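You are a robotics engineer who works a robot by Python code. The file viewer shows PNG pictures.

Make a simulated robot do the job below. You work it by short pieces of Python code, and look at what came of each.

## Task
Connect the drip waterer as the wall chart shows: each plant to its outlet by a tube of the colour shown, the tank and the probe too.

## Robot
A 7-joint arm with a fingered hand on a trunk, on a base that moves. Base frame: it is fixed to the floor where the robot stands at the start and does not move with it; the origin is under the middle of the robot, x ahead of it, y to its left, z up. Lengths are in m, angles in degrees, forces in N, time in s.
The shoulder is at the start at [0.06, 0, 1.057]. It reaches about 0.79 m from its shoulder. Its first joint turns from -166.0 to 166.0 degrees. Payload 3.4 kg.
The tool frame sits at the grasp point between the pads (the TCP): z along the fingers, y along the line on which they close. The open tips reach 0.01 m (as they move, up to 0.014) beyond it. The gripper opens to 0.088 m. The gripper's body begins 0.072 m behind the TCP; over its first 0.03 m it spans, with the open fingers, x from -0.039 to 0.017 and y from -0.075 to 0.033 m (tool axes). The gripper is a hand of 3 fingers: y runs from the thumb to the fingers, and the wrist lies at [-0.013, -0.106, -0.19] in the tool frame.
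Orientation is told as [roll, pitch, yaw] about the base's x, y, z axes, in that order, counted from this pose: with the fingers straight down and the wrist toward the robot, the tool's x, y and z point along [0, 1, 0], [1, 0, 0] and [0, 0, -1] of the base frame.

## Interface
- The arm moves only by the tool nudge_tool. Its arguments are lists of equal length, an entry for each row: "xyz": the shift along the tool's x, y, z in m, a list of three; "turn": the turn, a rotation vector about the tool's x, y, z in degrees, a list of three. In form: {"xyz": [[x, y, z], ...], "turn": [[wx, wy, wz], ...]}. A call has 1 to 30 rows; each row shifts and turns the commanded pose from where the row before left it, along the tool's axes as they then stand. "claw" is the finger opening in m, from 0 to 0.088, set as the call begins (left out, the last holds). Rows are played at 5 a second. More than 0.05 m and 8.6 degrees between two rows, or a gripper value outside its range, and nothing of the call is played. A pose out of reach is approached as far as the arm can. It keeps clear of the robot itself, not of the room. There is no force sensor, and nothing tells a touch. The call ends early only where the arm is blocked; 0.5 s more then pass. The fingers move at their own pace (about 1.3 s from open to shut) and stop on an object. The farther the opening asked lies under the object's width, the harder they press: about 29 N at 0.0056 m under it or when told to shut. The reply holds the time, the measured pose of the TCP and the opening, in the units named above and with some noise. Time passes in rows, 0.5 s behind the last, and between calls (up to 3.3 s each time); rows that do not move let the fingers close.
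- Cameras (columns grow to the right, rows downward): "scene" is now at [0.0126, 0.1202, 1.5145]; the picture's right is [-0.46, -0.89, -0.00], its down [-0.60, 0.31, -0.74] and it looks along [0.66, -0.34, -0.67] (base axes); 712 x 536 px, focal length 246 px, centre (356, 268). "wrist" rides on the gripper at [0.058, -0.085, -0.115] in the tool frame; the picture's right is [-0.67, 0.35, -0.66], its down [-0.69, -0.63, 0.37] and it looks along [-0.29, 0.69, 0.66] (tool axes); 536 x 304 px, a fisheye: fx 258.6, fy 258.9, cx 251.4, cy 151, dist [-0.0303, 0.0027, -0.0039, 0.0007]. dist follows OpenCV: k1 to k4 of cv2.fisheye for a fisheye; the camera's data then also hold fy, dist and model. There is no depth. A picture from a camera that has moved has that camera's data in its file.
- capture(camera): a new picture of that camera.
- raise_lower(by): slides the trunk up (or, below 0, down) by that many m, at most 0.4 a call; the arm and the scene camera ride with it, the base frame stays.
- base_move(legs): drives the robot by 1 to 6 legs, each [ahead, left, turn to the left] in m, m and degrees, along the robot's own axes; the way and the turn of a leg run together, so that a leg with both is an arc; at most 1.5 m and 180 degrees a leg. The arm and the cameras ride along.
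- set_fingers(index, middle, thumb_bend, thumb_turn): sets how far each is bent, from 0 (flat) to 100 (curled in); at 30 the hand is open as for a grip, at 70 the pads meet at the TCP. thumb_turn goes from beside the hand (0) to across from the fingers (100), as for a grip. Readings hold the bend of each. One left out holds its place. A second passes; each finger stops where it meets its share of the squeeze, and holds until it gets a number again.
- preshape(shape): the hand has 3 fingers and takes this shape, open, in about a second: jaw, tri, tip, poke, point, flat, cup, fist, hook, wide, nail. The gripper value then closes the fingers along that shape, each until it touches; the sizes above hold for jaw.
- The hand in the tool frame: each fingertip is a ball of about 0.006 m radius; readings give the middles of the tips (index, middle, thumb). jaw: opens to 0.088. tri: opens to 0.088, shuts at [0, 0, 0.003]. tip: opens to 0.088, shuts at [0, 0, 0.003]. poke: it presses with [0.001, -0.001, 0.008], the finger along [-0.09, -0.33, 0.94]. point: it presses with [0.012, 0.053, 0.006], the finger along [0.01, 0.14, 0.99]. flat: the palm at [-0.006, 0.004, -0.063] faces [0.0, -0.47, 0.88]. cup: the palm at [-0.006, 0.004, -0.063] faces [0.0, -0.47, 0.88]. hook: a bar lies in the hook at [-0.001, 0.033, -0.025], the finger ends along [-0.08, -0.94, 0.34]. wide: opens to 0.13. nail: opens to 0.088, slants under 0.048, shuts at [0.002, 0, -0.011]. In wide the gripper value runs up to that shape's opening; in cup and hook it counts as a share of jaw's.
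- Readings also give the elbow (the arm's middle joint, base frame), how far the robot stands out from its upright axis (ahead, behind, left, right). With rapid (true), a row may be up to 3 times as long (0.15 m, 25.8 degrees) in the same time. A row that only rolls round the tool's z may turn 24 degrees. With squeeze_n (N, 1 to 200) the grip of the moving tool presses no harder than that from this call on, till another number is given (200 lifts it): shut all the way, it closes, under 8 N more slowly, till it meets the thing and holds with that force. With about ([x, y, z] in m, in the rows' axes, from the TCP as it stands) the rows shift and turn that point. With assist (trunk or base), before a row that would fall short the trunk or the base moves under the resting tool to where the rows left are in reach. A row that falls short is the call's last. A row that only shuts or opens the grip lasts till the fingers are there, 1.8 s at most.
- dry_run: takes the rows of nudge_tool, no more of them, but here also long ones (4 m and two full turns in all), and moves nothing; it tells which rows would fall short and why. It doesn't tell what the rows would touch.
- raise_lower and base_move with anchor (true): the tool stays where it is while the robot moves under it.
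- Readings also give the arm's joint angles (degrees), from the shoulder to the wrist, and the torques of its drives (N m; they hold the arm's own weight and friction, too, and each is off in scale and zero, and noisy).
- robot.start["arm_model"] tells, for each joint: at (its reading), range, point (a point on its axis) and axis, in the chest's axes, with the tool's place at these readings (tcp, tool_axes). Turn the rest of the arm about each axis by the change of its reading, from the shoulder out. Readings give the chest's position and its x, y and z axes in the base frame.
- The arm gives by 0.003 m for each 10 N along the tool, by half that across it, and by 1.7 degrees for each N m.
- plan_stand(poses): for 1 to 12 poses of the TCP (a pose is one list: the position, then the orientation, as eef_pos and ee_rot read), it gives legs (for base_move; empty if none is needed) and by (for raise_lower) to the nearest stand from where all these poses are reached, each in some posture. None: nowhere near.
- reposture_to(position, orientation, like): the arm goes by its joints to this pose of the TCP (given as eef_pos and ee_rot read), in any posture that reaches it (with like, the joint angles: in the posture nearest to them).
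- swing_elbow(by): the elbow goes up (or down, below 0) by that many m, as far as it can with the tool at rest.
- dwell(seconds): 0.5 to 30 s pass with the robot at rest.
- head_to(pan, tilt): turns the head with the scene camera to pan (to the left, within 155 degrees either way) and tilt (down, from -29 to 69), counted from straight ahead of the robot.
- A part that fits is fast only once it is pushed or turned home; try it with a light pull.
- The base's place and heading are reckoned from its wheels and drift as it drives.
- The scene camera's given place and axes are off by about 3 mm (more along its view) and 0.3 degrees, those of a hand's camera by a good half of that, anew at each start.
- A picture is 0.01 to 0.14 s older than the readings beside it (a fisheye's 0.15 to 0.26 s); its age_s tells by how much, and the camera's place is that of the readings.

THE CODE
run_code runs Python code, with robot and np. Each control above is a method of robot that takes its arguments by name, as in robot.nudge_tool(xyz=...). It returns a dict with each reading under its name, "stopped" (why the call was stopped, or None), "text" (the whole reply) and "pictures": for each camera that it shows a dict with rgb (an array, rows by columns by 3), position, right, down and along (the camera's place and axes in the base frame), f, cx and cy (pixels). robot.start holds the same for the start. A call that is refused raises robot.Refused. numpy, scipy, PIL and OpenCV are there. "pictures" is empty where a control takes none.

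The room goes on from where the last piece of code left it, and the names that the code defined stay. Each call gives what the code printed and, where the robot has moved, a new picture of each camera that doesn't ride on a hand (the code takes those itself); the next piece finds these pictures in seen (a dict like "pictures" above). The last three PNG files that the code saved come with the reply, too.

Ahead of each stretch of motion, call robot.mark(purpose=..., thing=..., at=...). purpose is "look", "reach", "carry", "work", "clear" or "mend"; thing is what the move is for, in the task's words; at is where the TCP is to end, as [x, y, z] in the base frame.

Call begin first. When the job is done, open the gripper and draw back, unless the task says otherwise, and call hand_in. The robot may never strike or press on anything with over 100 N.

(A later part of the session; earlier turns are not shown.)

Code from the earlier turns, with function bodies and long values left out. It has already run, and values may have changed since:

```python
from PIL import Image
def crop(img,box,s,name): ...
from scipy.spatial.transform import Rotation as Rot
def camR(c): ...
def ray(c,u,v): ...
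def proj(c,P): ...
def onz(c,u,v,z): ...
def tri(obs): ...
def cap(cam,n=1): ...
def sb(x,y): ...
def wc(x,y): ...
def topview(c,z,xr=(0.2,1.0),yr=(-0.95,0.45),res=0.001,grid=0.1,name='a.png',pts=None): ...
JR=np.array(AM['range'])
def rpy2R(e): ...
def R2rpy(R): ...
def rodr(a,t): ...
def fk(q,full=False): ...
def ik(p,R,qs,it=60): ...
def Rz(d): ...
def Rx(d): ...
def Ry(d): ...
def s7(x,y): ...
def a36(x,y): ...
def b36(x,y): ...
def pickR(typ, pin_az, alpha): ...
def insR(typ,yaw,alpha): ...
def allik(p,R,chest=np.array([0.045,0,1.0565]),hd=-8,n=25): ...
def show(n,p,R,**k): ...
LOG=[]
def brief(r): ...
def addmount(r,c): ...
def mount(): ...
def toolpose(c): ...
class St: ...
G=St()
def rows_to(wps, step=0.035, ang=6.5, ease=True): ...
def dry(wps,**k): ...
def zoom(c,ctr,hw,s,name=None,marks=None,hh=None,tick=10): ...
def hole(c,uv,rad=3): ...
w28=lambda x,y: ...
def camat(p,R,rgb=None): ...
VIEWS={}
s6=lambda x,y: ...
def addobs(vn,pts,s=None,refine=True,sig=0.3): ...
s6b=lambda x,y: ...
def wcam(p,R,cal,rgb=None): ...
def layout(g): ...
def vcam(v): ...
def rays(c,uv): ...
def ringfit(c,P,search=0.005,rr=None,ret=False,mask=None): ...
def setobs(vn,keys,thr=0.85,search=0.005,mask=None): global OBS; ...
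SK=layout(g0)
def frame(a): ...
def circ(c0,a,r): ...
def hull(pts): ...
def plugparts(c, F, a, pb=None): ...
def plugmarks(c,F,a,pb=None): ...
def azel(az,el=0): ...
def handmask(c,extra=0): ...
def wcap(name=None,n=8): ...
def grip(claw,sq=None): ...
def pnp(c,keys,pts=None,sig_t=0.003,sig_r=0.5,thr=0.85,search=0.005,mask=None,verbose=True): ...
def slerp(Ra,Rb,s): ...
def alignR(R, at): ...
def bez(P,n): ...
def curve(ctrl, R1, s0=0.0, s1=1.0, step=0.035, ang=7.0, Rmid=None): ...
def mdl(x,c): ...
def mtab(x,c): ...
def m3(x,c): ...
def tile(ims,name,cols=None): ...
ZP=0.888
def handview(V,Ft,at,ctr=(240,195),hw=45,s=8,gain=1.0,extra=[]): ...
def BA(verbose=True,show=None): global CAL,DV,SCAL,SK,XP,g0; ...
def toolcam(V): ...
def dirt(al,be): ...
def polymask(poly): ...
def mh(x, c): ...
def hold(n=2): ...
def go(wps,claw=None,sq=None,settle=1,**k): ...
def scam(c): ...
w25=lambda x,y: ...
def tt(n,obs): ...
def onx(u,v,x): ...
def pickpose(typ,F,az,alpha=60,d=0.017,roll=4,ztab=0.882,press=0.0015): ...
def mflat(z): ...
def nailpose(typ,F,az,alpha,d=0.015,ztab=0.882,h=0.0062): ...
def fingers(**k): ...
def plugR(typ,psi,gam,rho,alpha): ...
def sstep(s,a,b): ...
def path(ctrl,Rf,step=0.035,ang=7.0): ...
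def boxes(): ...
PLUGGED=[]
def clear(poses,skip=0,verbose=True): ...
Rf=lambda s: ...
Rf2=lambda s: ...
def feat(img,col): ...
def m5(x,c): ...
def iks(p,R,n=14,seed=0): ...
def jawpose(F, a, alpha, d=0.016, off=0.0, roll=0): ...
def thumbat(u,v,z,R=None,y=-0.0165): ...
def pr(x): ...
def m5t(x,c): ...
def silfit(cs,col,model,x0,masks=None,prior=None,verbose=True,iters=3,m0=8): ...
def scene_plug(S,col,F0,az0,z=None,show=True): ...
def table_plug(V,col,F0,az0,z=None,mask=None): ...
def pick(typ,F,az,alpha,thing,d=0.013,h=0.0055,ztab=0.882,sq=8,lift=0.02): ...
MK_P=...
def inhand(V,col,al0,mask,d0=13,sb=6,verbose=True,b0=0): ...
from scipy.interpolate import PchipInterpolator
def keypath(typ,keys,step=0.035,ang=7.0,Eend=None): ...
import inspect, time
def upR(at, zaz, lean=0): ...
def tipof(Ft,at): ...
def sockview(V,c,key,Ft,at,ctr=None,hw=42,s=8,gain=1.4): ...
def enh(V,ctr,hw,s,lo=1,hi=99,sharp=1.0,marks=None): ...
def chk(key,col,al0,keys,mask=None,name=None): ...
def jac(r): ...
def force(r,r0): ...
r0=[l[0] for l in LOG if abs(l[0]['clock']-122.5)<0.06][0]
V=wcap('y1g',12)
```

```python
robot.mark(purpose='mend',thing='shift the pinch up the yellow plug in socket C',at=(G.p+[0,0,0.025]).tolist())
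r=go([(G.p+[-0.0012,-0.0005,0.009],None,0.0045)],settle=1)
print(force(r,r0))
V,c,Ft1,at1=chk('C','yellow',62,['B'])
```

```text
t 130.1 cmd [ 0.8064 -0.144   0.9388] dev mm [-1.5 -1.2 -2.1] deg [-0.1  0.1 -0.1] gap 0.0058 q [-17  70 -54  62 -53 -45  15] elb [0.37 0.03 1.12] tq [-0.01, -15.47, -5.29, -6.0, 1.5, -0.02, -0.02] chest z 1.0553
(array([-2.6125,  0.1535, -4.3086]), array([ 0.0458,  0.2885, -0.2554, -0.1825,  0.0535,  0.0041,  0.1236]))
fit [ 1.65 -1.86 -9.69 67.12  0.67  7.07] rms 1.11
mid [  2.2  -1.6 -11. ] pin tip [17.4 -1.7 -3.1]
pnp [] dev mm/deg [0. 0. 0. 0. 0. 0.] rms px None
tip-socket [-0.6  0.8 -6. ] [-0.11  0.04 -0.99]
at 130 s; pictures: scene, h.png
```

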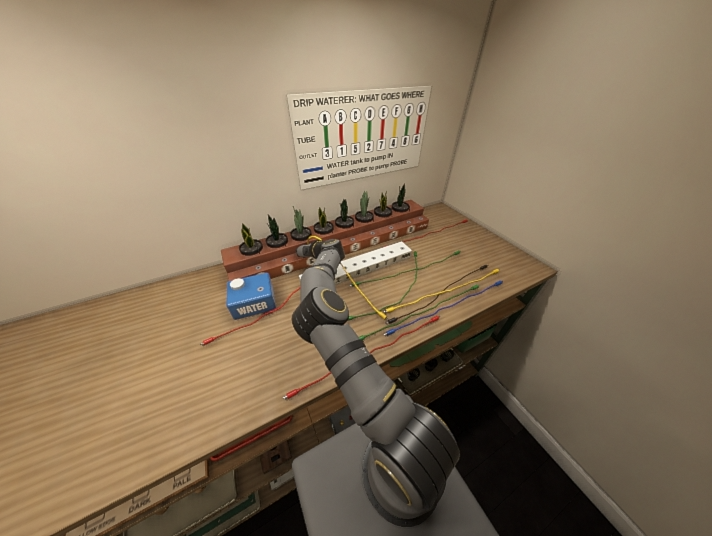

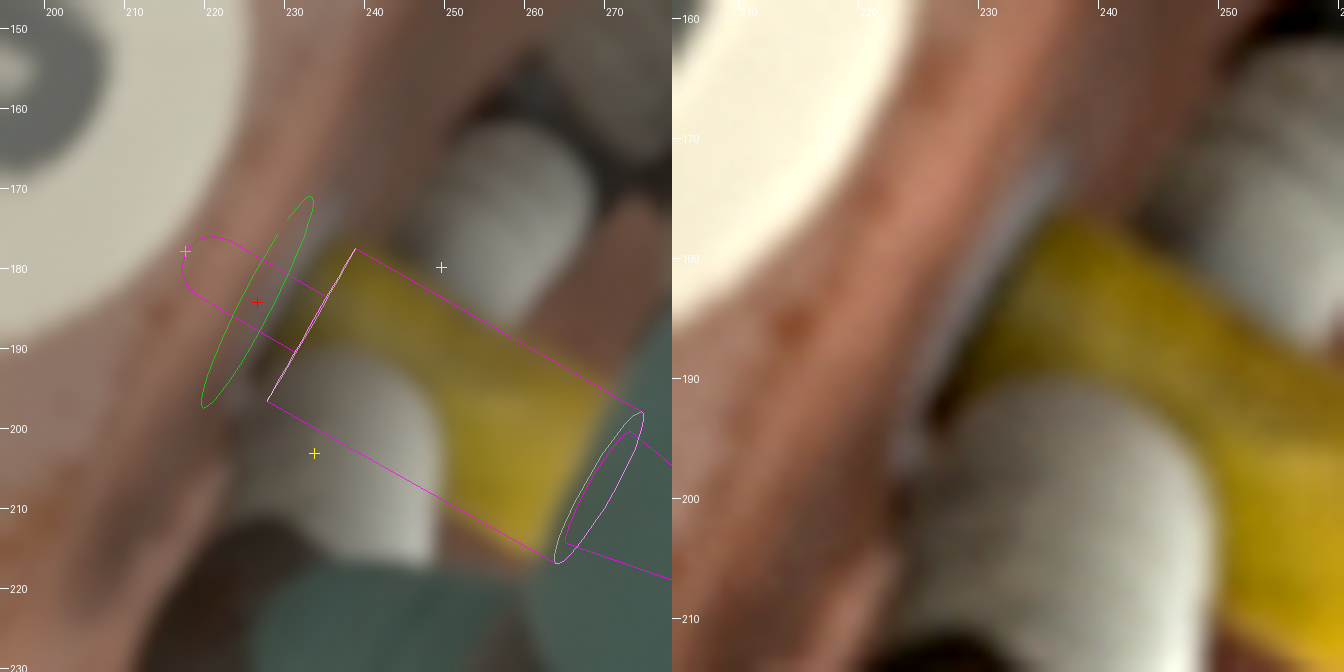

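```python
PLUGGED.append('C') if isinstance(PLUGGED,list) else PLUGGED.add('C')
S=scam(cap('scene',12))
topview(S,ZP,xr=(0.2,0.9),yr=(-1.0,0.35),res=0.0009,name='a.png')
zoom(S,(400,285),130,6,'s.png',hh=85,tick=20)
print(JR,{k:v.round(3) for k,v in SK.items()})
```

```text
[[-164.  164.]
 [ -84.  118.]
 [-147.  147.]
 [   2.  147.]
 [-164.  164.]
 [-115.  115.]
 [-172.  172.]] {'IN': array([ 0.671, -0.077,  0.921]), '1': array([ 0.664, -0.132,  0.921]), '2': array([ 0.659, -0.172,  0.921]), '3': array([ 0.654, -0.211,  0.921]), '4': array([ 0.648, -0.251,  0.921]), '5': array([ 0.643, -0.291,  0.921]), '6': array([ 0.638, -0.33 ,  0.921]), '7': array([ 0.633, -0.37 ,  0.921]), '8': array([ 0.628, -0.41 ,  0.921]), 'PP': array([ 0.621, -0.462,  0.921]), 'A': array([0.82 , 0.046, 0.931]), 'B': array([ 0.808, -0.047,  0.931]), 'C': array([ 0.796, -0.141,  0.931]), 'D': array([ 0.785, -0.234,  0.931]), 'E': array([ 0.773, -0.327,  0.931]), 'F': array([ 0.761, -0.421,  0.931]), 'G': array([ 0.749, -0.514,  0.931]), 'H': array([ 0.737, -0.607,  0.931]), 'PL': array([ 0.729, -0.675,  0.931]), 'T': array([0.688, 0.077, 0.956])}
at 130 s; pictures: a.png, s.png
```

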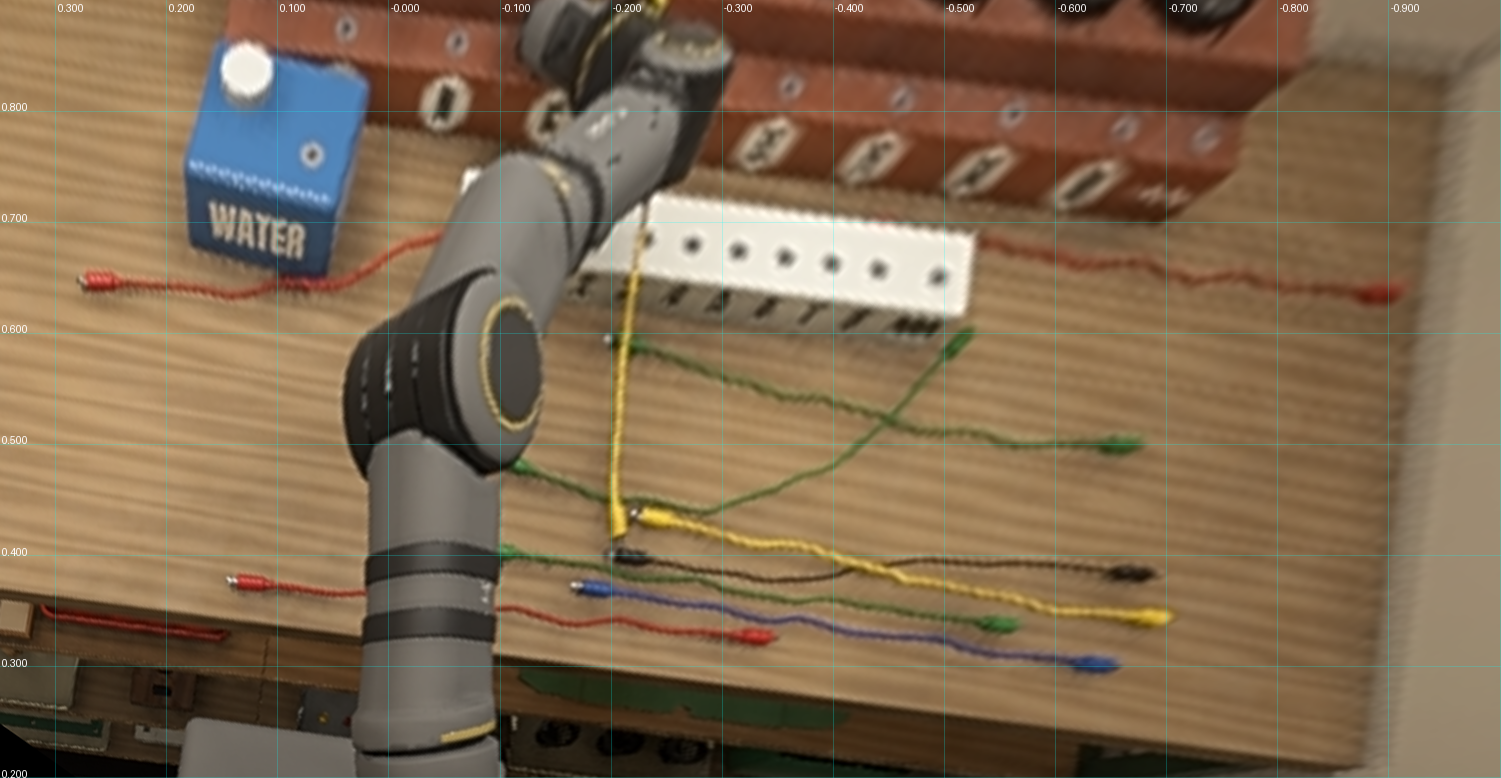

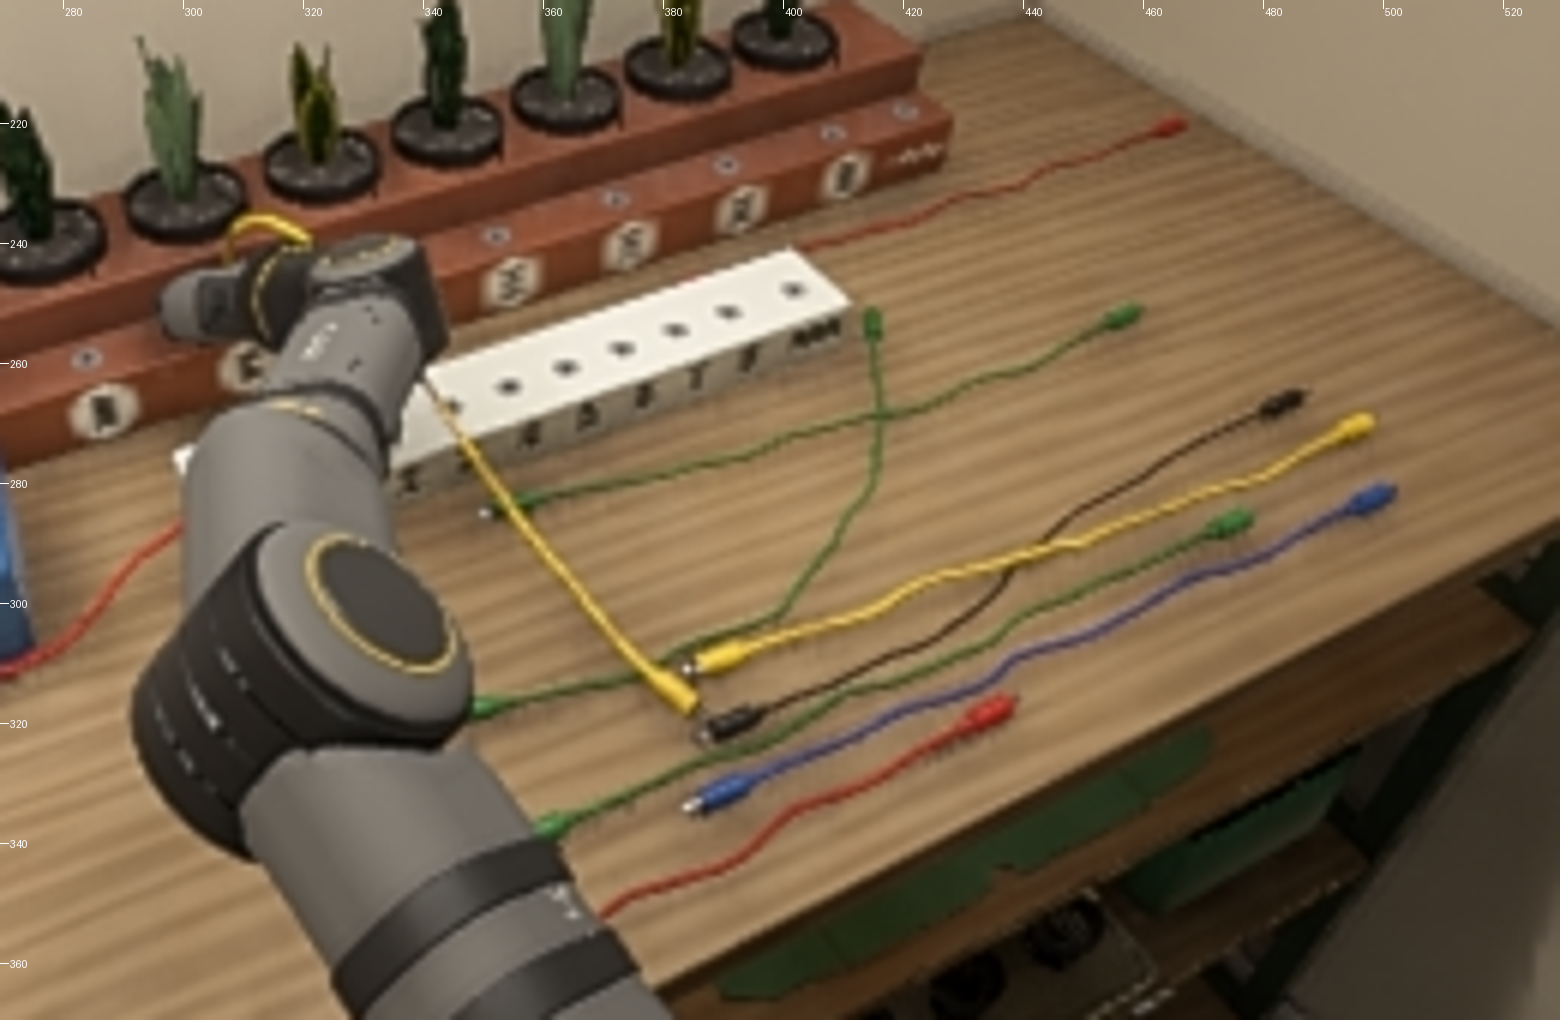

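```python
def rowsL(poses,p=None,R=None):
    p=G.p if p is None else p;R=G.R if R is None else R;xyz=[];turn=[]
    for w in poses:
        pp,RR=np.array(w[0],float),w[1];xyz.append((R.T@(pp-p)).tolist());turn.append(Rot.from_matrix(R.T@RR).as_rotvec(degrees=True).tolist());p,R=pp,RR
    return dict(xyz=xyz,turn=turn)
def dryL(poses):
    d=robot.dry_run(**rowsL(poses));return d
for pos in[(0.45,0.2),(0.45,-0.05),(0.55,-0.15),(0.45,-0.3),(0.4,-0.6)]:
  for al in(50,62):
    ps=[(G.p+[-0.05,0,0.08],G.R),(np.r_[pos,0.95],pickR('P',120,al))]+[(np.r_[pos,0.89],pickR('P',a,al)) for a in range(135,330,15)]
    d=dryL(ps);print(pos,al,d['text'][:230].replace('\n',' '))
print(d.keys())
```

```text
(0.45, 0.2) 50 would fall short: row 11, 12, 13, 14, 15 (row 11: joint 5, 6 at its end (1 is at the shoulder); short by 0.001 m and 15.0 degrees; another posture of the arm reaches the last pose; with assist the robot looks for a place from whic
(0.45, 0.2) 62 every row is in reach fingertips at the last pose, as now bent (base frame): [[0.443, 0.196, 0.898], [0.431, 0.223, 0.929], [0.458, 0.208, 0.9]]
(0.45, -0.05) 50 every row is in reach fingertips at the last pose, as now bent (base frame): [[0.441, -0.053, 0.898], [0.425, -0.022, 0.922], [0.455, -0.04, 0.9]]
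(0.45, -0.05) 62 every row is in reach fingertips at the last pose, as now bent (base frame): [[0.443, -0.054, 0.899], [0.43, -0.027, 0.929], [0.457, -0.042, 0.9]]
(0.55, -0.15) 50 would fall short: row 4, 5, 6, 7, 8, 9, 10, 11, 12, 13, 14, 15 (row 4: joint 6 at its end (1 is at the shoulder); short by 0.001 m and 6.0 degrees; another posture of the arm reaches the last pose; with assist the robot looks for 
(0.55, -0.15) 62 would fall short: row 5, 6, 7, 8, 9, 10, 11, 12, 13, 14, 15 (row 5: joint 6 at its end (1 is at the shoulder); short by 0.0 m and 3.0 degrees; another posture of the arm reaches the last pose; with assist the robot looks for a pla
(0.45, -0.3) 50 would fall short: row 3, 4, 5, 6, 7, 8, 9, 10, 11, 12, 13, 14 (row 3: joint 6 at its end (1 is at the shoulder); short by 0.045 m and 11.0 degrees; another posture of the arm reaches the last pose; with assist the robot looks for 
(0.45, -0.3) 62 would fall short: row 4, 5, 6, 7, 8, 9, 10, 11, 12, 13, 14, 15 (row 4: joint 6 at its end (1 is at the shoulder); short by 0.0 m and 6.0 degrees; another posture of the arm reaches the last pose; with assist the robot looks for a 
(0.4, -0.6) 50 would fall short: row 2, 3, 4, 5, 6, 7, 8, 9, 10, 11, 12, 13, 14, 15 (row 2: the arm is stretched; short by 0.31 m and 55.0 degrees; another posture of the arm reaches the last pose; with assist the robot looks for a place from wh
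(0.4, -0.6) 62 would fall short: row 2, 3, 4, 5, 6, 7, 8, 9, 10, 11, 12, 13, 14, 15 (row 2: the arm is stretched; short by 0.278 m and 44.0 degrees; another posture of the arm reaches the last pose; with assist the robot looks for a place from w
dict_keys(['stopped', 'text', 'would fall short', 'fingertips at the last pose, as now bent (base frame)', 'pictures'])
at 130 s; pictures: scene
```

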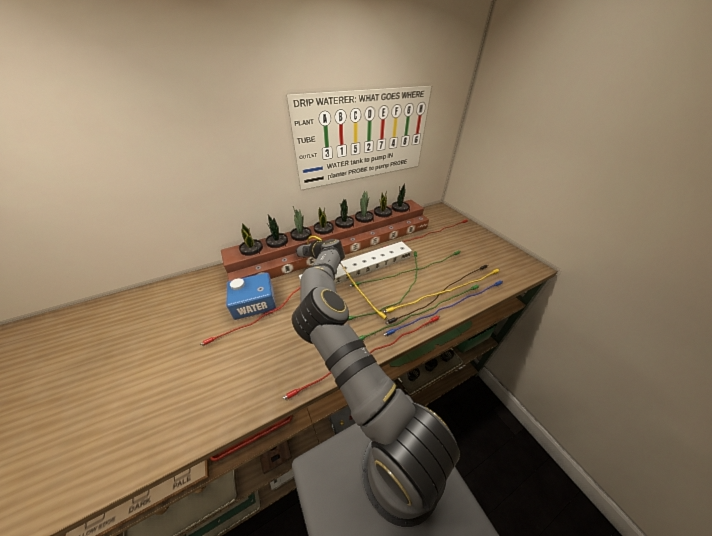

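```python
print(list(VIEWS.keys()))
ims=[]
for k in list(VIEWS.keys())[-10:-4]:
    V=VIEWS[k]
    try:
        print(k,V['r']['clock'],V['r']['finger_gap']);F_,a_,x=inhand(V,'yellow',55,MK_P,b0=0,sb=2);ims.append(handview(V,F_,a_,s=5,gain=1.3))
    except Exception as e:print(k,e)
tile(ims,'h.png',3)
Fr,azr=scene_plug(S,'red',np.array([0.648,0.272,ZP]),88);print(Fr,azr)
zoom(S,proj(S,Fr),20,14,'s.png',marks=plugmarks(S,Fr,azel(azr)))
for al in(50,55,60):
    tcp,Rp=nailpose('P',Fr,azr,al,d=0.016,h=0.0055);clear([(tcp,Rp)])
```

```text
['v2', 'v3', 'w', 's1', 's2', 'v4', 'v5', 'v6', 'v7', 'v8', 'v9', 'v10', 'v11', 'v12', 'v13', 'v14', 'v15', 'v16', 'v17', 'v18', 'v19', 'v20', 'v21', 'v22', 'v23', 'v24', 'v25', 'v26', 'v27', 'v28', 'v29', 'v30', 'v31', 'v32', 'v33', 'v34', 'v35', 'v36', 'v37', 'v38', 'v39', 'v40', 'v41', 'v42', 'v43', 'v44', 'v45', 'v46', 'v47', 'v48', 'v49', 'v50', 'y1a', 'y1b', 'y1c', 'y1d', 'y1g']
v46 109.8 0.0084
fit [  2.16  -1.33 -10.93  56.94   3.3   13.14] rms 1.13
mid [  2.2  -1.2 -11. ] pin tip [21.5  0.   1.7]
v47 112.4 0.0077
fit [ 1.73 -1.41 -9.4  73.63  0.45 14.35] rms 0.72
mid [  2.2  -1.9 -11. ] pin tip [25.1 -1.2 -2.5]
v48 114.7 0.0079
fit [ 1.41 -1.43 -8.15 74.47  0.89 13.75] rms 0.93
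mid [  2.2  -1.5 -11. ] pin tip [24.3 -1.1 -1.8]
v49 117.2 0.007
fit [ 1.26 -1.71 -8.77 67.08  1.94 14.39] rms 0.8
mid [  2.2  -1.8 -11. ] pin tip [23.7 -0.9  0.7]
v50 120.4 0.0074
fit [ 1.3  -2.01 -9.31 61.43  1.86 14.58] rms 0.7
mid [  2.2  -1.5 -11. ] pin tip [22.9 -1.2  2.4]
y1a 120.4 0.0074
fit [ 1.28 -1.99 -9.29 61.18  2.01 14.57] rms 0.7
mid [  2.2  -1.5 -11. ] pin tip [22.8 -1.1  2.5]
fit [646.92 271.2   87.3 ] rms 0.59
[0.6469 0.2712 0.888 ] 87.30452756150704
clearance mm (row, ball): {'table': (-5, 0, 3), 'tank': (4, 0, 11)}
clearance mm (row, ball): {'table': (-5, 0, 3), 'tank': (6, 0, 11)}
clearance mm (row, ball): {'table': (-5, 0, 3), 'tank': (9, 0, 11)}
at 130 s; pictures: h.png, s.png
```

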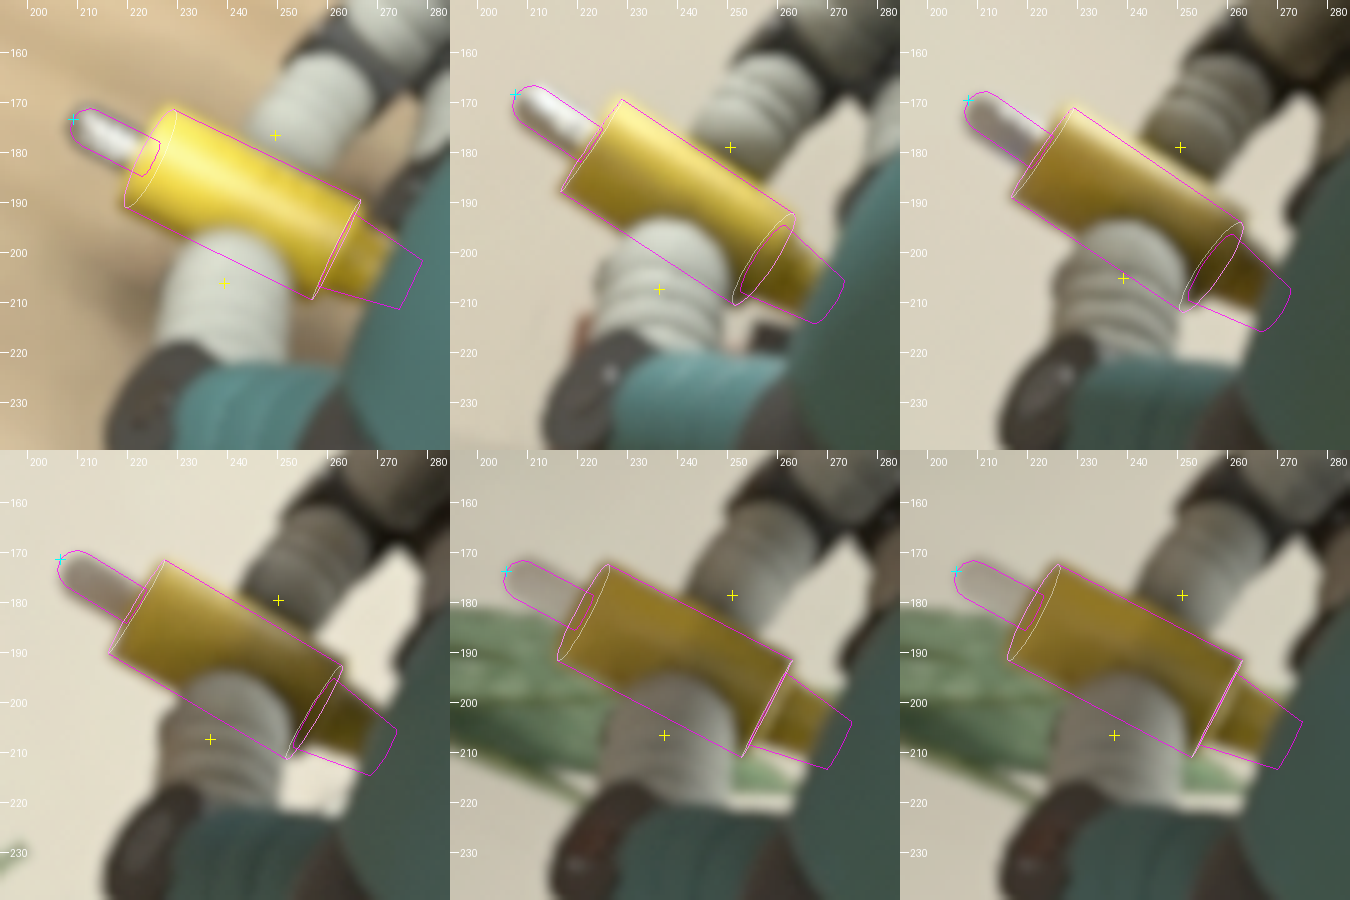

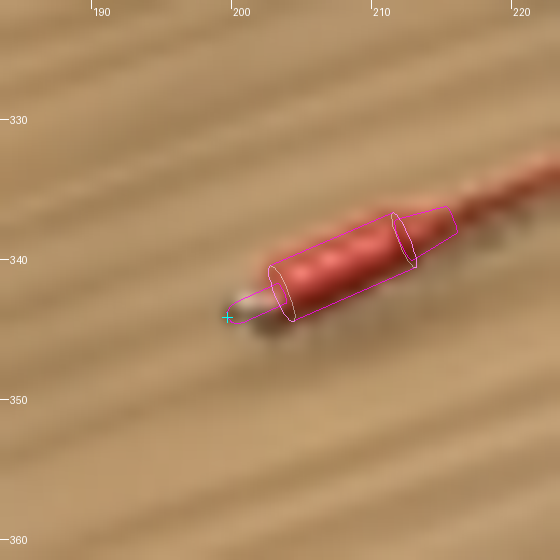

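```python
def spl(keys,step=0.04,ang=7.5,p0=None,R0_=None,e0=True,e1=True):
    # flowing path through key poses (p,R[,slow]); returns rows and the row index of each key
    from scipy.spatial.transform import RotationSpline
    P=np.array([G.p if p0 is None else p0]+[k[0] for k in keys],float);Rs=[G.R if R0_ is None else R0_]
    for k in keys:Rs.append(Rs[-1] if k[1] is None else k[1])
    sl=[k[2] if len(k)>2 else 1 for k in keys]
    t=np.r_[0,np.cumsum([sl[i]*max(np.linalg.norm(P[i+1]-P[i])/step,Rot.from_matrix(Rs[i].T@Rs[i+1]).magnitude()*57.3/ang,0.05) for i in range(len(keys))])]
    f=PchipInterpolator(t,P);Q=[Rot.from_matrix(Rs[0]).as_quat()]
    for R in Rs[1:]:
        q=Rot.from_matrix(R).as_quat();Q.append(q if q@Q[-1]>0 else -q)
    g=PchipInterpolator(t,np.array(Q));ss=np.linspace(0,t[-1],401);D=f(ss);RR=Rot.from_quat(g(ss))
    cost=np.r_[0,np.cumsum(np.maximum.reduce([np.linalg.norm(np.diff(D,axis=0),axis=1)/0.047,(RR[:-1].inv()*RR[1:]).magnitude()*57.3/8.2,np.diff(ss)]))]
    n=int(np.ceil(cost[-1]+0.5*e0+0.5*e1));w=np.ones(n)
    if n>2:
        if e0:w[0]=0.5
        if e1:w[-1]=0.5
    sv=np.interp(w.cumsum()/w.sum()*cost[-1],cost,ss)
    return [(f(s),Rot.from_quat(g(s)).as_matrix(),0.0499) for s in sv],[int(np.searchsorted(sv,x-1e-9))+1 for x in t[1:]]
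def dryw(w,pre=[]):
    ww=list(pre)+list(w);k=int(np.ceil(len(ww)/30));ww=ww[::-1][::k][::-1]
    d=dryL(ww);print(len(w),'rows (every %d):'%k,d['text'].split('fingertips')[0][:330]);return d
def hz(R):
    z=R[:,2].copy();z[2]=0;return z/np.linalg.norm(z)
tcp,Rp=nailpose('P',Fr,azr,58,d=0.016,h=0.0055)
b=hz(G.R)
keys=[(G.p-b*0.022+[0,0,0.016],None,2),(G.p-b*0.05+[0,0.01,0.06],slerp(G.R,Rp,0.08)),(np.array([0.68,0.10,1.05]),slerp(G.R,Rp,0.6)),(tcp+[0,0.005,0.10],Rp),(tcp+[0,0,0.03],Rp,1.3)]
w,idx=spl(keys);dryw(w+[(tcp,Rp)]);clear(w);print(idx)
```

```text
21 rows (every 1): every row is in reach

clearance mm (row, ball): {'pump': (9, 0, 16), 'step': (6, 0, 2), 'upper': (13, 0, 2), 'plugC': (-3, 0, 1), 'tank': (10, 19, 11)}
[2, 4, 11, 18, 20]
at 130 s; pictures: scene
```

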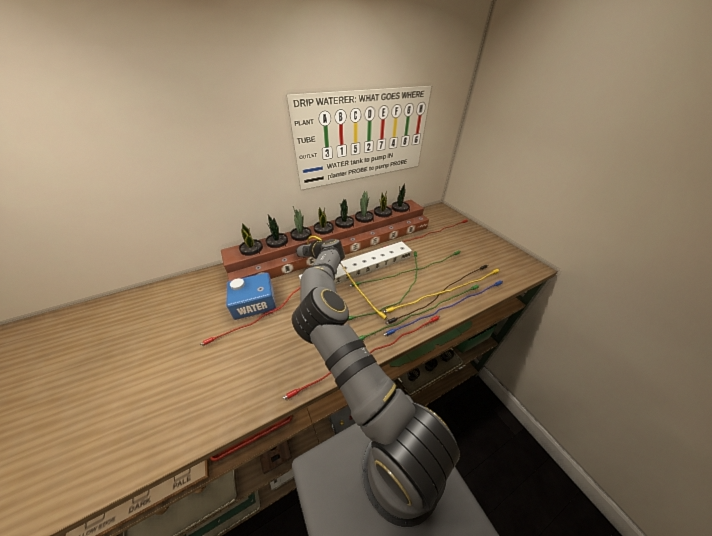

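```python
robot.mark(purpose='clear',thing='yellow plug in socket C',at=keys[1][0].tolist())
r=go([(G.p,None)]+w[:idx[1]],claw=0.026,sq=8,settle=0,ang=8.5)
V=wcap('y1h',4);Image.fromarray(V['rgb']).resize((1072,608),Image.BICUBIC).save('w.png')
robot.mark(purpose='reach',thing='red tube plug',at=tcp.tolist())
r=go(w[idx[1]:],settle=1,ang=8.5)
V=wcap('r1a',8)
F,az,im=table_plug(V,'red',Fr,azr);print(F,az);im.save('h.png')
```

```text
t 133.3 cmd [ 0.755  -0.0918  1.0074] dev mm [ 0.4 -1.6 -0.7] deg [-0.5 -0.1 -0.3] gap 0.0265 q [-33  52 -60  82 -67 -44  33] elb [0.33 0.08 1.2 ] tq [0.45, -10.39, -4.29, -4.93, 0.56, 0.0, 0.08] chest z 1.0564
t 137.1 cmd [0.6474 0.2598 0.9074] dev mm [ 1.1 -0.8 -3.2] deg [-0.1  0.3 -0.3] gap 0.0265 q [-66  53 -54  93 -74 -37 141] elb [0.26 0.18 1.2 ] tq [0.33, -10.0, -4.25, -4.29, 0.58, 0.02, 0.0] chest z 1.0568
fit [646.27 270.09  86.51] rms 0.62
[0.6463 0.2701 0.888 ] 86.50942179073692
at 137 s; pictures: scene, w.png, h.png
```

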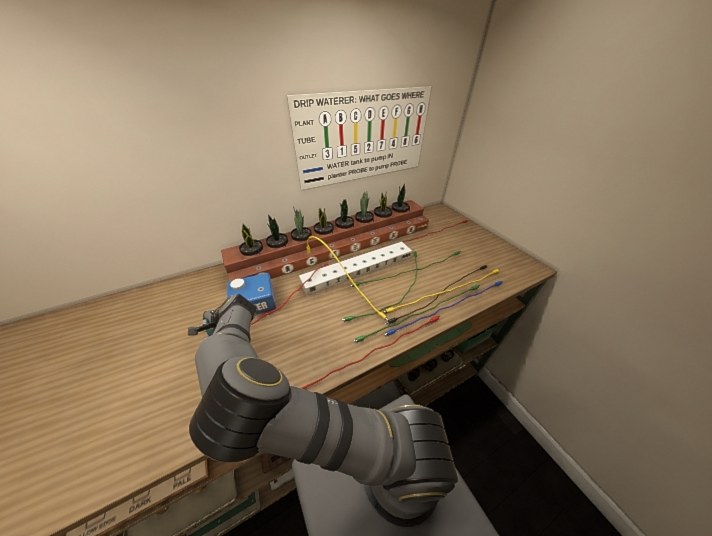

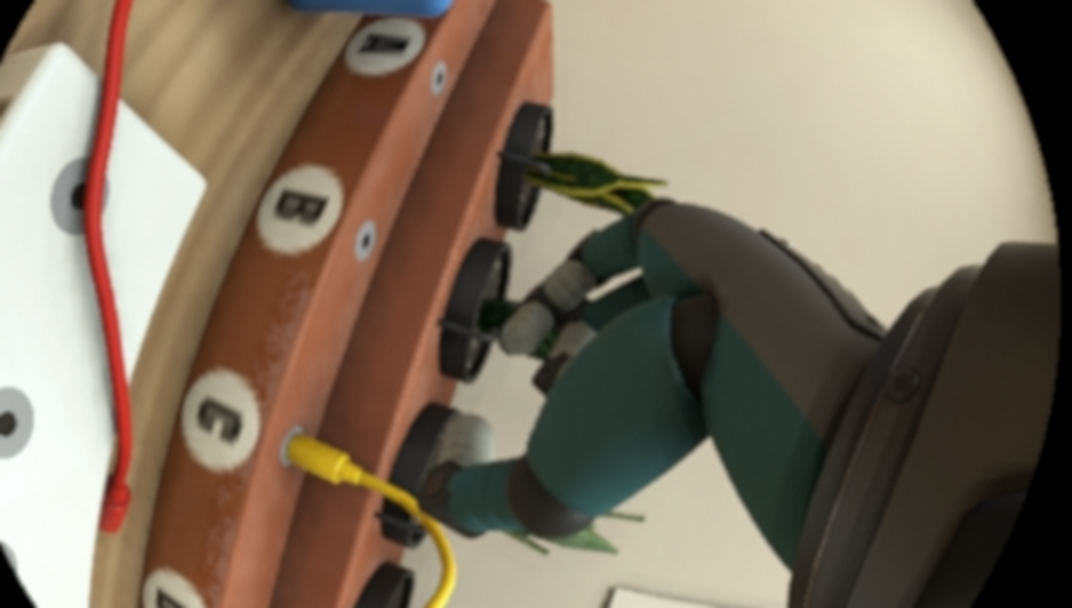

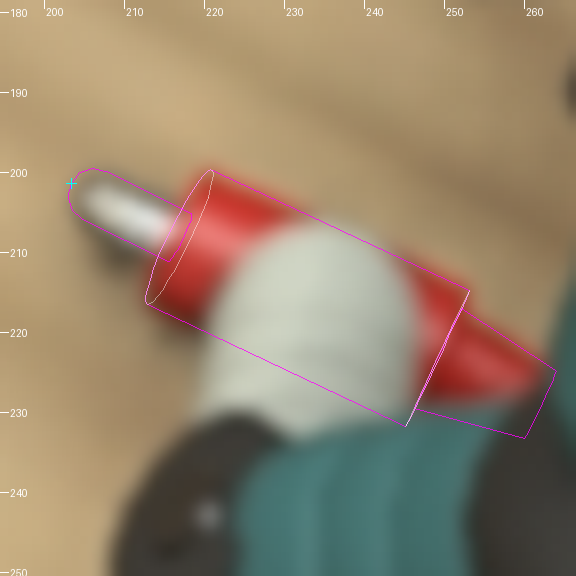

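```python
import scipy.linalg as sla
RTB,BX=boxes();SOL=[BX[k] for k in('pump','step','upper','tank')]
def sdf(X):
    # distance and normal to table and boxes
    d=X[:,2]-0.882;n=np.tile([0,0,1.],(len(X),1));P=X@RTB
    for a,b in SOL:
        a=a.copy();a[2]=0.5;q=np.maximum(a-P,P-b);sg=np.where(P-b>a-P,1.,-1.);o=np.maximum(q,0);do=np.linalg.norm(o,axis=1);ins=do==0
        nn=o*sg/np.maximum(do,1e-9)[:,None];j=q.argmax(1);e=np.eye(3)[j]*sg;dd=np.where(ins,q.max(1),do);nn=np.where(ins[:,None],e,nn)@RTB.T
        m=dd<d;d=np.where(m,dd,d);n=np.where(m[:,None],nn,n)
    return d,n
class Rod:
    # node 0: front face of end 0, node -1: front face of end 1; forces in tube weights per metre
    def __init__(s,pts,L=0.47,N=25,Lg=0.10,mp=0.12,mu=0.5):
        pts=np.array(pts,float);t=np.r_[0,np.cumsum(np.linalg.norm(np.diff(pts,axis=0),axis=1))];f=PchipInterpolator(t,pts);D=f(np.linspace(0,t[-1],300));t=np.r_[0,np.cumsum(np.linalg.norm(np.diff(D,axis=0),axis=1))]
        s.l=np.r_[0.03,np.full(N-3,(L-0.06)/(N-3)),0.03];c=np.r_[0,s.l.cumsum()]/L*t[-1];s.X=np.stack([np.interp(c,t,D[:,j]) for j in range(3)],1);s.N=N;s.len0=t[-1]
        s.w=np.r_[mp/2,mp/2+0.01,np.full(N-4,s.l[1]),mp/2+0.01,mp/2];s.r=np.r_[0.006,0.005,np.full(N-4,0.0025),0.005,0.006];s.mu=mu;s.EI=Lg**3
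        A=np.zeros((N-2,N))
        for i in range(N-2):A[i,i]=1/s.l[i];A[i,i+1]=-1/s.l[i]-1/s.l[i+1];A[i,i+2]=1/s.l[i+1]
        s.K=A.T@A*s.EI/s.l[1];s.fn=np.zeros(N)
    def copy(s):
        import copy;return copy.deepcopy(s)
    def step(s,e0=None,e1=None,it=14):
        X=s.X.copy();X0=X.copy();N=s.N;fix={}
        if e0 is not None:fix[0]=e0[0];fix[1]=e0[0]-e0[1]*0.03
        if e1 is not None:fix[N-1]=e1[0];fix[N-2]=e1[0]-e1[1]*0.03
        kc=400.;ks=4000.;I=np.eye(3);lam=getattr(s,'lam',np.zeros(N-1))
        for k in range(it):
            g=s.K@X;g[:,2]+=s.w;H=np.kron(s.K,I).reshape(N,3,N,3);E=np.diff(X,axis=0);l=np.linalg.norm(E,axis=1);T=E/l[:,None];f=ks*(l-s.l)
            g[1:]+=f[:,None]*T;g[:-1]-=f[:,None]*T;TT=T[:,:,None]*T[:,None,:];h=ks*TT+(np.clip(lam,-0.2,50)/l)[:,None,None]*(I-TT);ii=np.arange(N-1)
            H[ii,:,ii,:]+=h;H[ii+1,:,ii+1,:]+=h;H[ii,:,ii+1,:]-=h;H[ii+1,:,ii,:]-=h
            d,n=sdf(X);pen=s.r-d;on=pen>0;nn=n[:,:,None]*n[:,None,:];jj=np.arange(N)
            g-=(kc*pen*on)[:,None]*n;H[jj,:,jj,:]+=(kc*on)[:,None,None]*nn
            s.fn=0.6*s.fn+0.4*np.clip(kc*pen*on,0,0.6);u=X-X0;ut=u-n*(u*n).sum(1)[:,None];c=s.mu*s.fn/np.sqrt((ut**2).sum(1)+1e-7)
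            g+=c[:,None]*ut+0.15*u;H[jj,:,jj,:]+=c[:,None,None]*(I-nn)+0.5*I
            for j,p in fix.items():g[j]+=1e4*(X[j]-p);H[j,:,j,:]+=1e4*I
            dx=-np.linalg.solve(H.reshape(3*N,3*N),g.ravel()).reshape(N,3);lam=f+ks*(np.diff(dx,axis=0)*T).sum(1);m=np.abs(dx).max();X+=dx*min(1,0.006/m)
        s.X=X;s.lam=lam;return X
    def moment(s,end=0):
        X=s.X if end==0 else s.X[::-1];a=X[1]-X[0];b=X[2]-X[1];return np.cross(a/np.linalg.norm(a),b/np.linalg.norm(b))/s.l[1]
    def tail(s):
        a=s.X[-1]-s.X[-2];return s.X[-1].round(3),round(np.degrees(np.arctan2(a[1],a[0]))%360),round(np.degrees(np.arcsin(a[2]/np.linalg.norm(a))))
dn=np.array([0,0,-1.])
S=scam(cap('scene',10));mk=[]
for Lg,col in((0.06,(255,0,0)),(0.09,(0,255,0)),(0.13,(0,128,255))):
    tl=np.array([0.415,-0.208,0.888]);C=SK['C'];e=(tl-C);e[2]=0
    rod=Rod([C,C+[0,0,0.05],C+e*0.15+[0,0,0.09],C+e*0.5+[0,0,0.03],tl],Lg=Lg,mu=0.1);t0=time.time()
    for i in range(25):rod.step((C,dn))
    print(Lg,rod.tail(),rod.X[:,2].max().round(3),rod.moment().round(1),round(time.time()-t0,2));mk.append((proj(S,rod.X),col))
zoom(S,(350,280),65,8,'s.png',marks=mk)
```

```text
0.06 (array([ 0.393, -0.212,  0.888]), 190, 2) 0.982 [  5.7 -33.2   0. ] 0.35
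0.09 (array([ 0.401, -0.211,  0.888]), 190, 2) 0.988 [  4.9 -28.1   0. ] 0.18
0.13 (array([ 0.41 , -0.209,  0.888]), 190, -7) 1.008 [  3.3 -18.8  -0. ] 0.18
at 137 s; pictures: s.png
```

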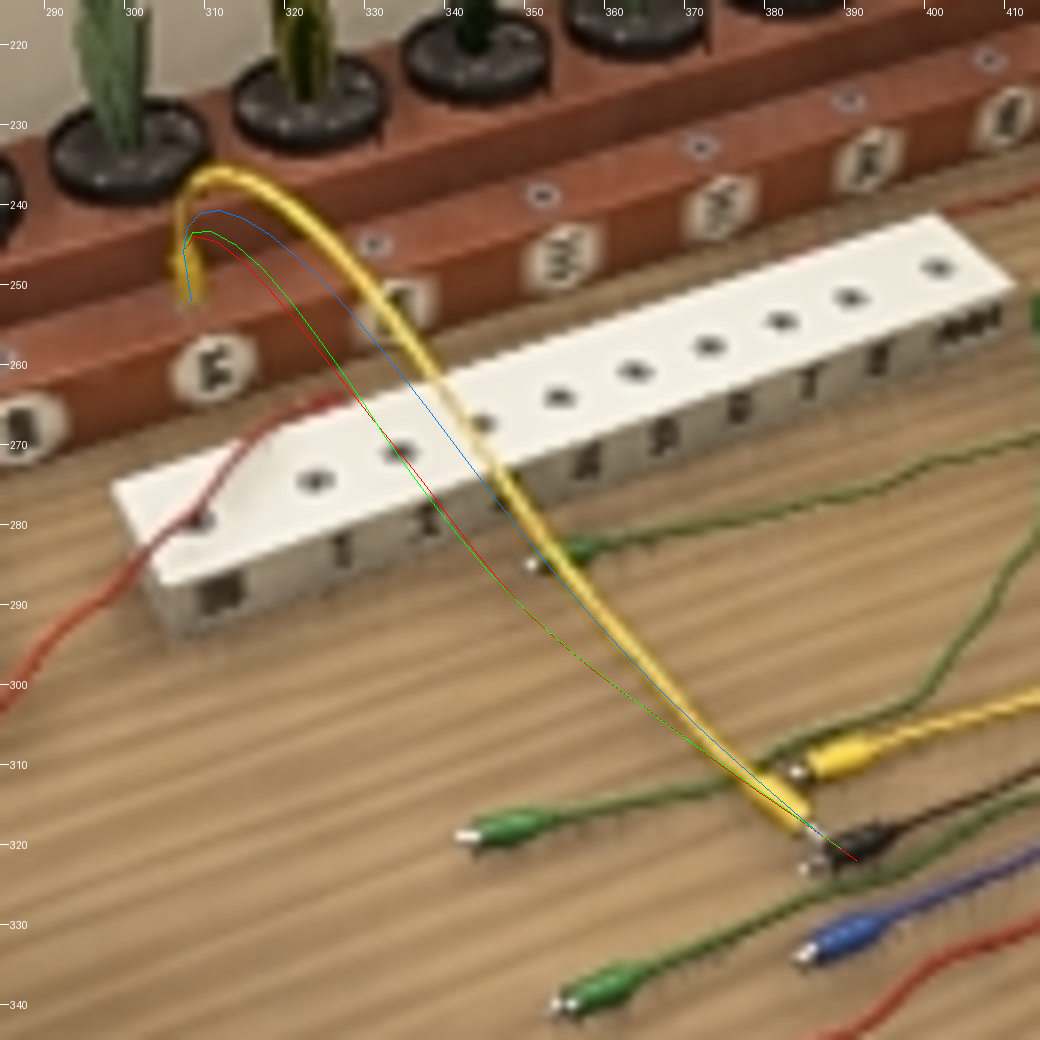

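```python
mk=[]
for Lg,L,col in((0.15,0.47,(255,0,0)),(0.17,0.48,(0,255,0)),(0.20,0.49,(0,128,255))):
    rod=Rod([C,C+[0,0,0.05],C+e*0.15+[0,0,0.12],C+e*0.5+[0,0,0.06],tl],Lg=Lg,L=L,mu=0.02)
    for i in range(60):rod.step((C,dn))
    print(Lg,rod.tail(),rod.X[:,2].max().round(3),rod.moment().round(1));mk.append((proj(S,rod.X),col))
zoom(S,(350,280),65,8,'s.png',marks=mk)
```

```text
0.15 (array([ 0.422, -0.207,  0.888]), 190, -24) 1.021 [  2.7 -15.4  -0. ]
0.17 (array([ 0.423, -0.207,  0.888]), 190, -32) 1.03 [  2.4 -13.6  -0. ]
0.2 (array([ 0.426, -0.206,  0.888]), 190, -39) 1.039 [  2.1 -12.   -0. ]
at 137 s; pictures: s.png
```

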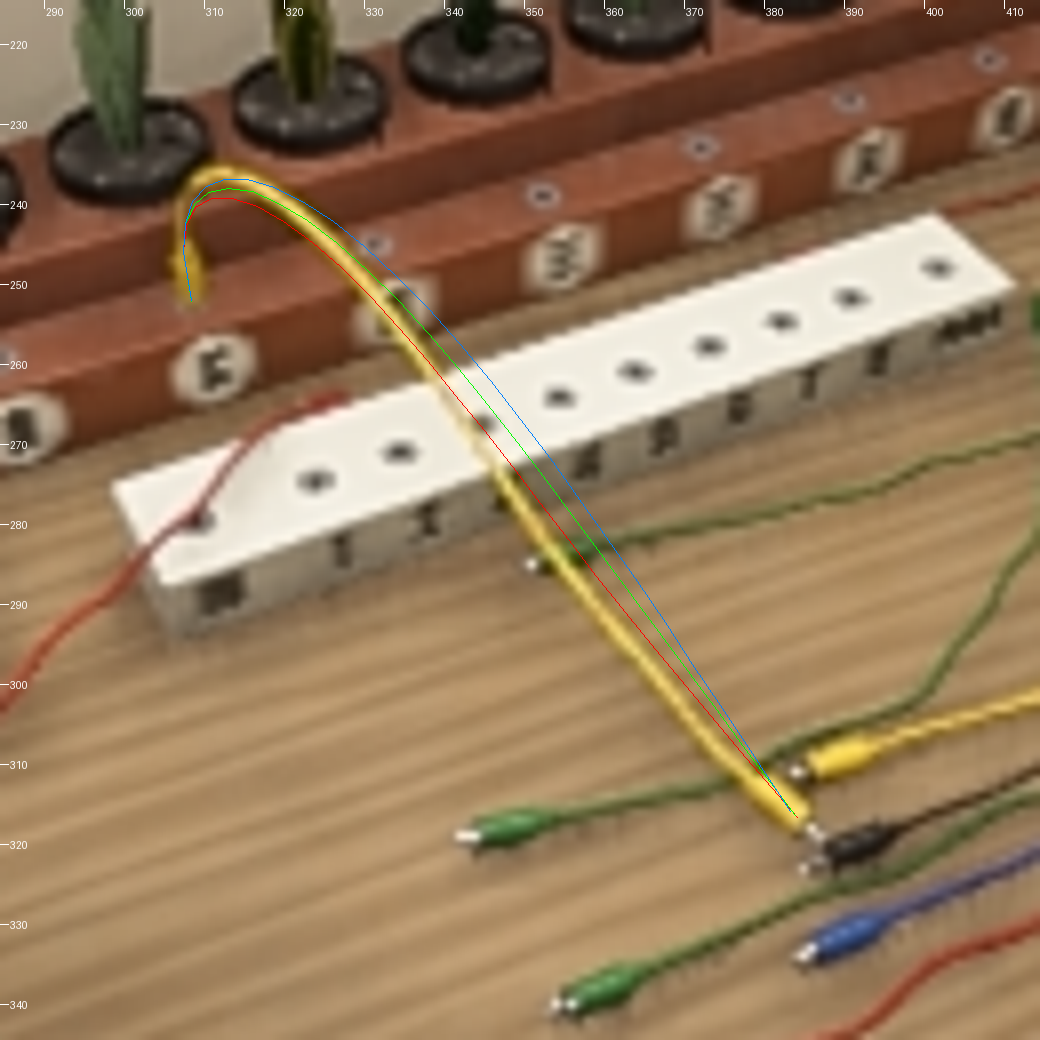

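```python
def ppose(typ,F,psi,gam,rho,al,d=0.016):
    # tool pose that puts the plug's front face at F
    R=plugR(typ,psi,gam,rho,al);a=dirt(al if typ=='P' else -al,0);return np.array(F,float)-R@(np.array([0.0016,-0.002,-0.0098])+a*d),R
def simrod(rod,w,at_,p0=None,R0_=None,e1=None,sub=3,show=3,d=0.016):
    rod=rod.copy();Ft_=np.array([0.0016,-0.002,-0.0098])+at_*d;p,R=(G.p,G.R) if p0 is None else (p0,R0_);tr=[]
    for i,x in enumerate(w):
        for k in range(1,sub+1):
            pp=p+(x[0]-p)*k/sub;RR=slerp(R,x[1],k/sub);rod.step((pp+RR@Ft_,RR@at_),e1)
        p,R=x[0],x[1];m=R.T@rod.moment();tr.append(rod.X.copy())
        if show and(i%show==show-1 or i==len(w)-1):print(i,p.round(2),'tail',*rod.tail(),'My %.0f |M| %.0f'%(m[1],np.linalg.norm(m)))
    for k in range(10):rod.step((p+R@Ft_,R@at_),e1)
    print('end',*rod.tail());rod.tr=tr+[rod.X.copy()];return rod
def drawtr(S,rods,name='s.png',ctr=(330,290),hw=150,hh=110,s=4,every=3):
    mk=[]
    for rod in rods:
        for i,X in enumerate(rod.tr[::-1][::every][::-1]):mk.append((proj(S,X),(255,255,255,90)))
        mk.append((proj(S,rod.X),(255,0,255)))
    zoom(S,ctr,hw,s,name,marks=mk,hh=hh,tick=20)
AL=58;tcp,Rp=nailpose('P',F,az,AL,d=0.016,h=0.0055)
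R1=Rod([F,(0.636,0.14,0.885),(0.643,0.05,0.89),(0.668,-0.03,0.915),(0.678,-0.08,0.925),(0.703,-0.14,0.925),(0.717,-0.195,0.905)],L=0.48,Lg=0.145);print(R1.len0)
for i in range(15):R1.step((F,azel(az)))
print(R1.tail())
B=SK['B']
keys=[(tcp+[0,0,0.02],Rp,3),ppose('P',(0.58,0.28,1.02),80,0,45,AL),ppose('P',(0.54,0.20,1.17),45,5,95,AL),ppose('P',(0.62,0.08,1.18),15,25,125,AL),ppose('P',(0.75,-0.02,1.07),5,65,140,AL),ppose('P',B+[0,0,0.04],5,90,145,AL)]
w,idx=spl(keys,p0=tcp,R0_=Rp);dryw(w,[(tcp,Rp)]);clear(w[3:])
rod=simrod(R1,w,dirt(AL,0),tcp,Rp);drawtr(S,[rod])
```

```text
0.48705777021134483
(array([ 0.722, -0.194,  0.914]), 290, -9)
32 rows (every 2): every row is in reach

clearance mm (row, ball): {}
2 [0.64 0.26 0.91] tail [ 0.722 -0.194  0.915] 290 -8 My 3 |M| 3
5 [0.61 0.26 0.97] tail [ 0.725 -0.18   0.916] 292 -7 My 6 |M| 6
8 [0.58 0.27 1.02] tail [ 0.735 -0.143  0.904] 302 -17 My 9 |M| 9
11 [0.56 0.25 1.09] tail [ 0.739 -0.083  0.888] 316 -16 My 12 |M| 14
14 [0.54 0.21 1.16] tail [ 0.719 -0.061  0.887] 323 -27 My 13 |M| 19
17 [0.54 0.16 1.18] tail [ 0.673 -0.039  0.888] 339 -23 My 2 |M| 16
20 [0.59 0.1  1.19] tail [ 0.669 -0.038  0.888] 347 -25 My -5 |M| 17
23 [0.65 0.04 1.18] tail [ 0.667 -0.039  0.887] 351 -25 My -10 |M| 16
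26 [ 0.73 -0.01  1.11] tail [ 0.666 -0.039  0.887] 356 -24 My -11 |M| 14
29 [ 0.79 -0.04  1.03] tail [ 0.666 -0.039  0.887] 359 -35 My -9 |M| 11
31 [ 0.82 -0.05  0.98] tail [ 0.665 -0.039  0.887] 1 -49 My -7 |M| 8
end [ 0.663 -0.039  0.887] 20 -48
at 137 s; pictures: scene, s.png
```

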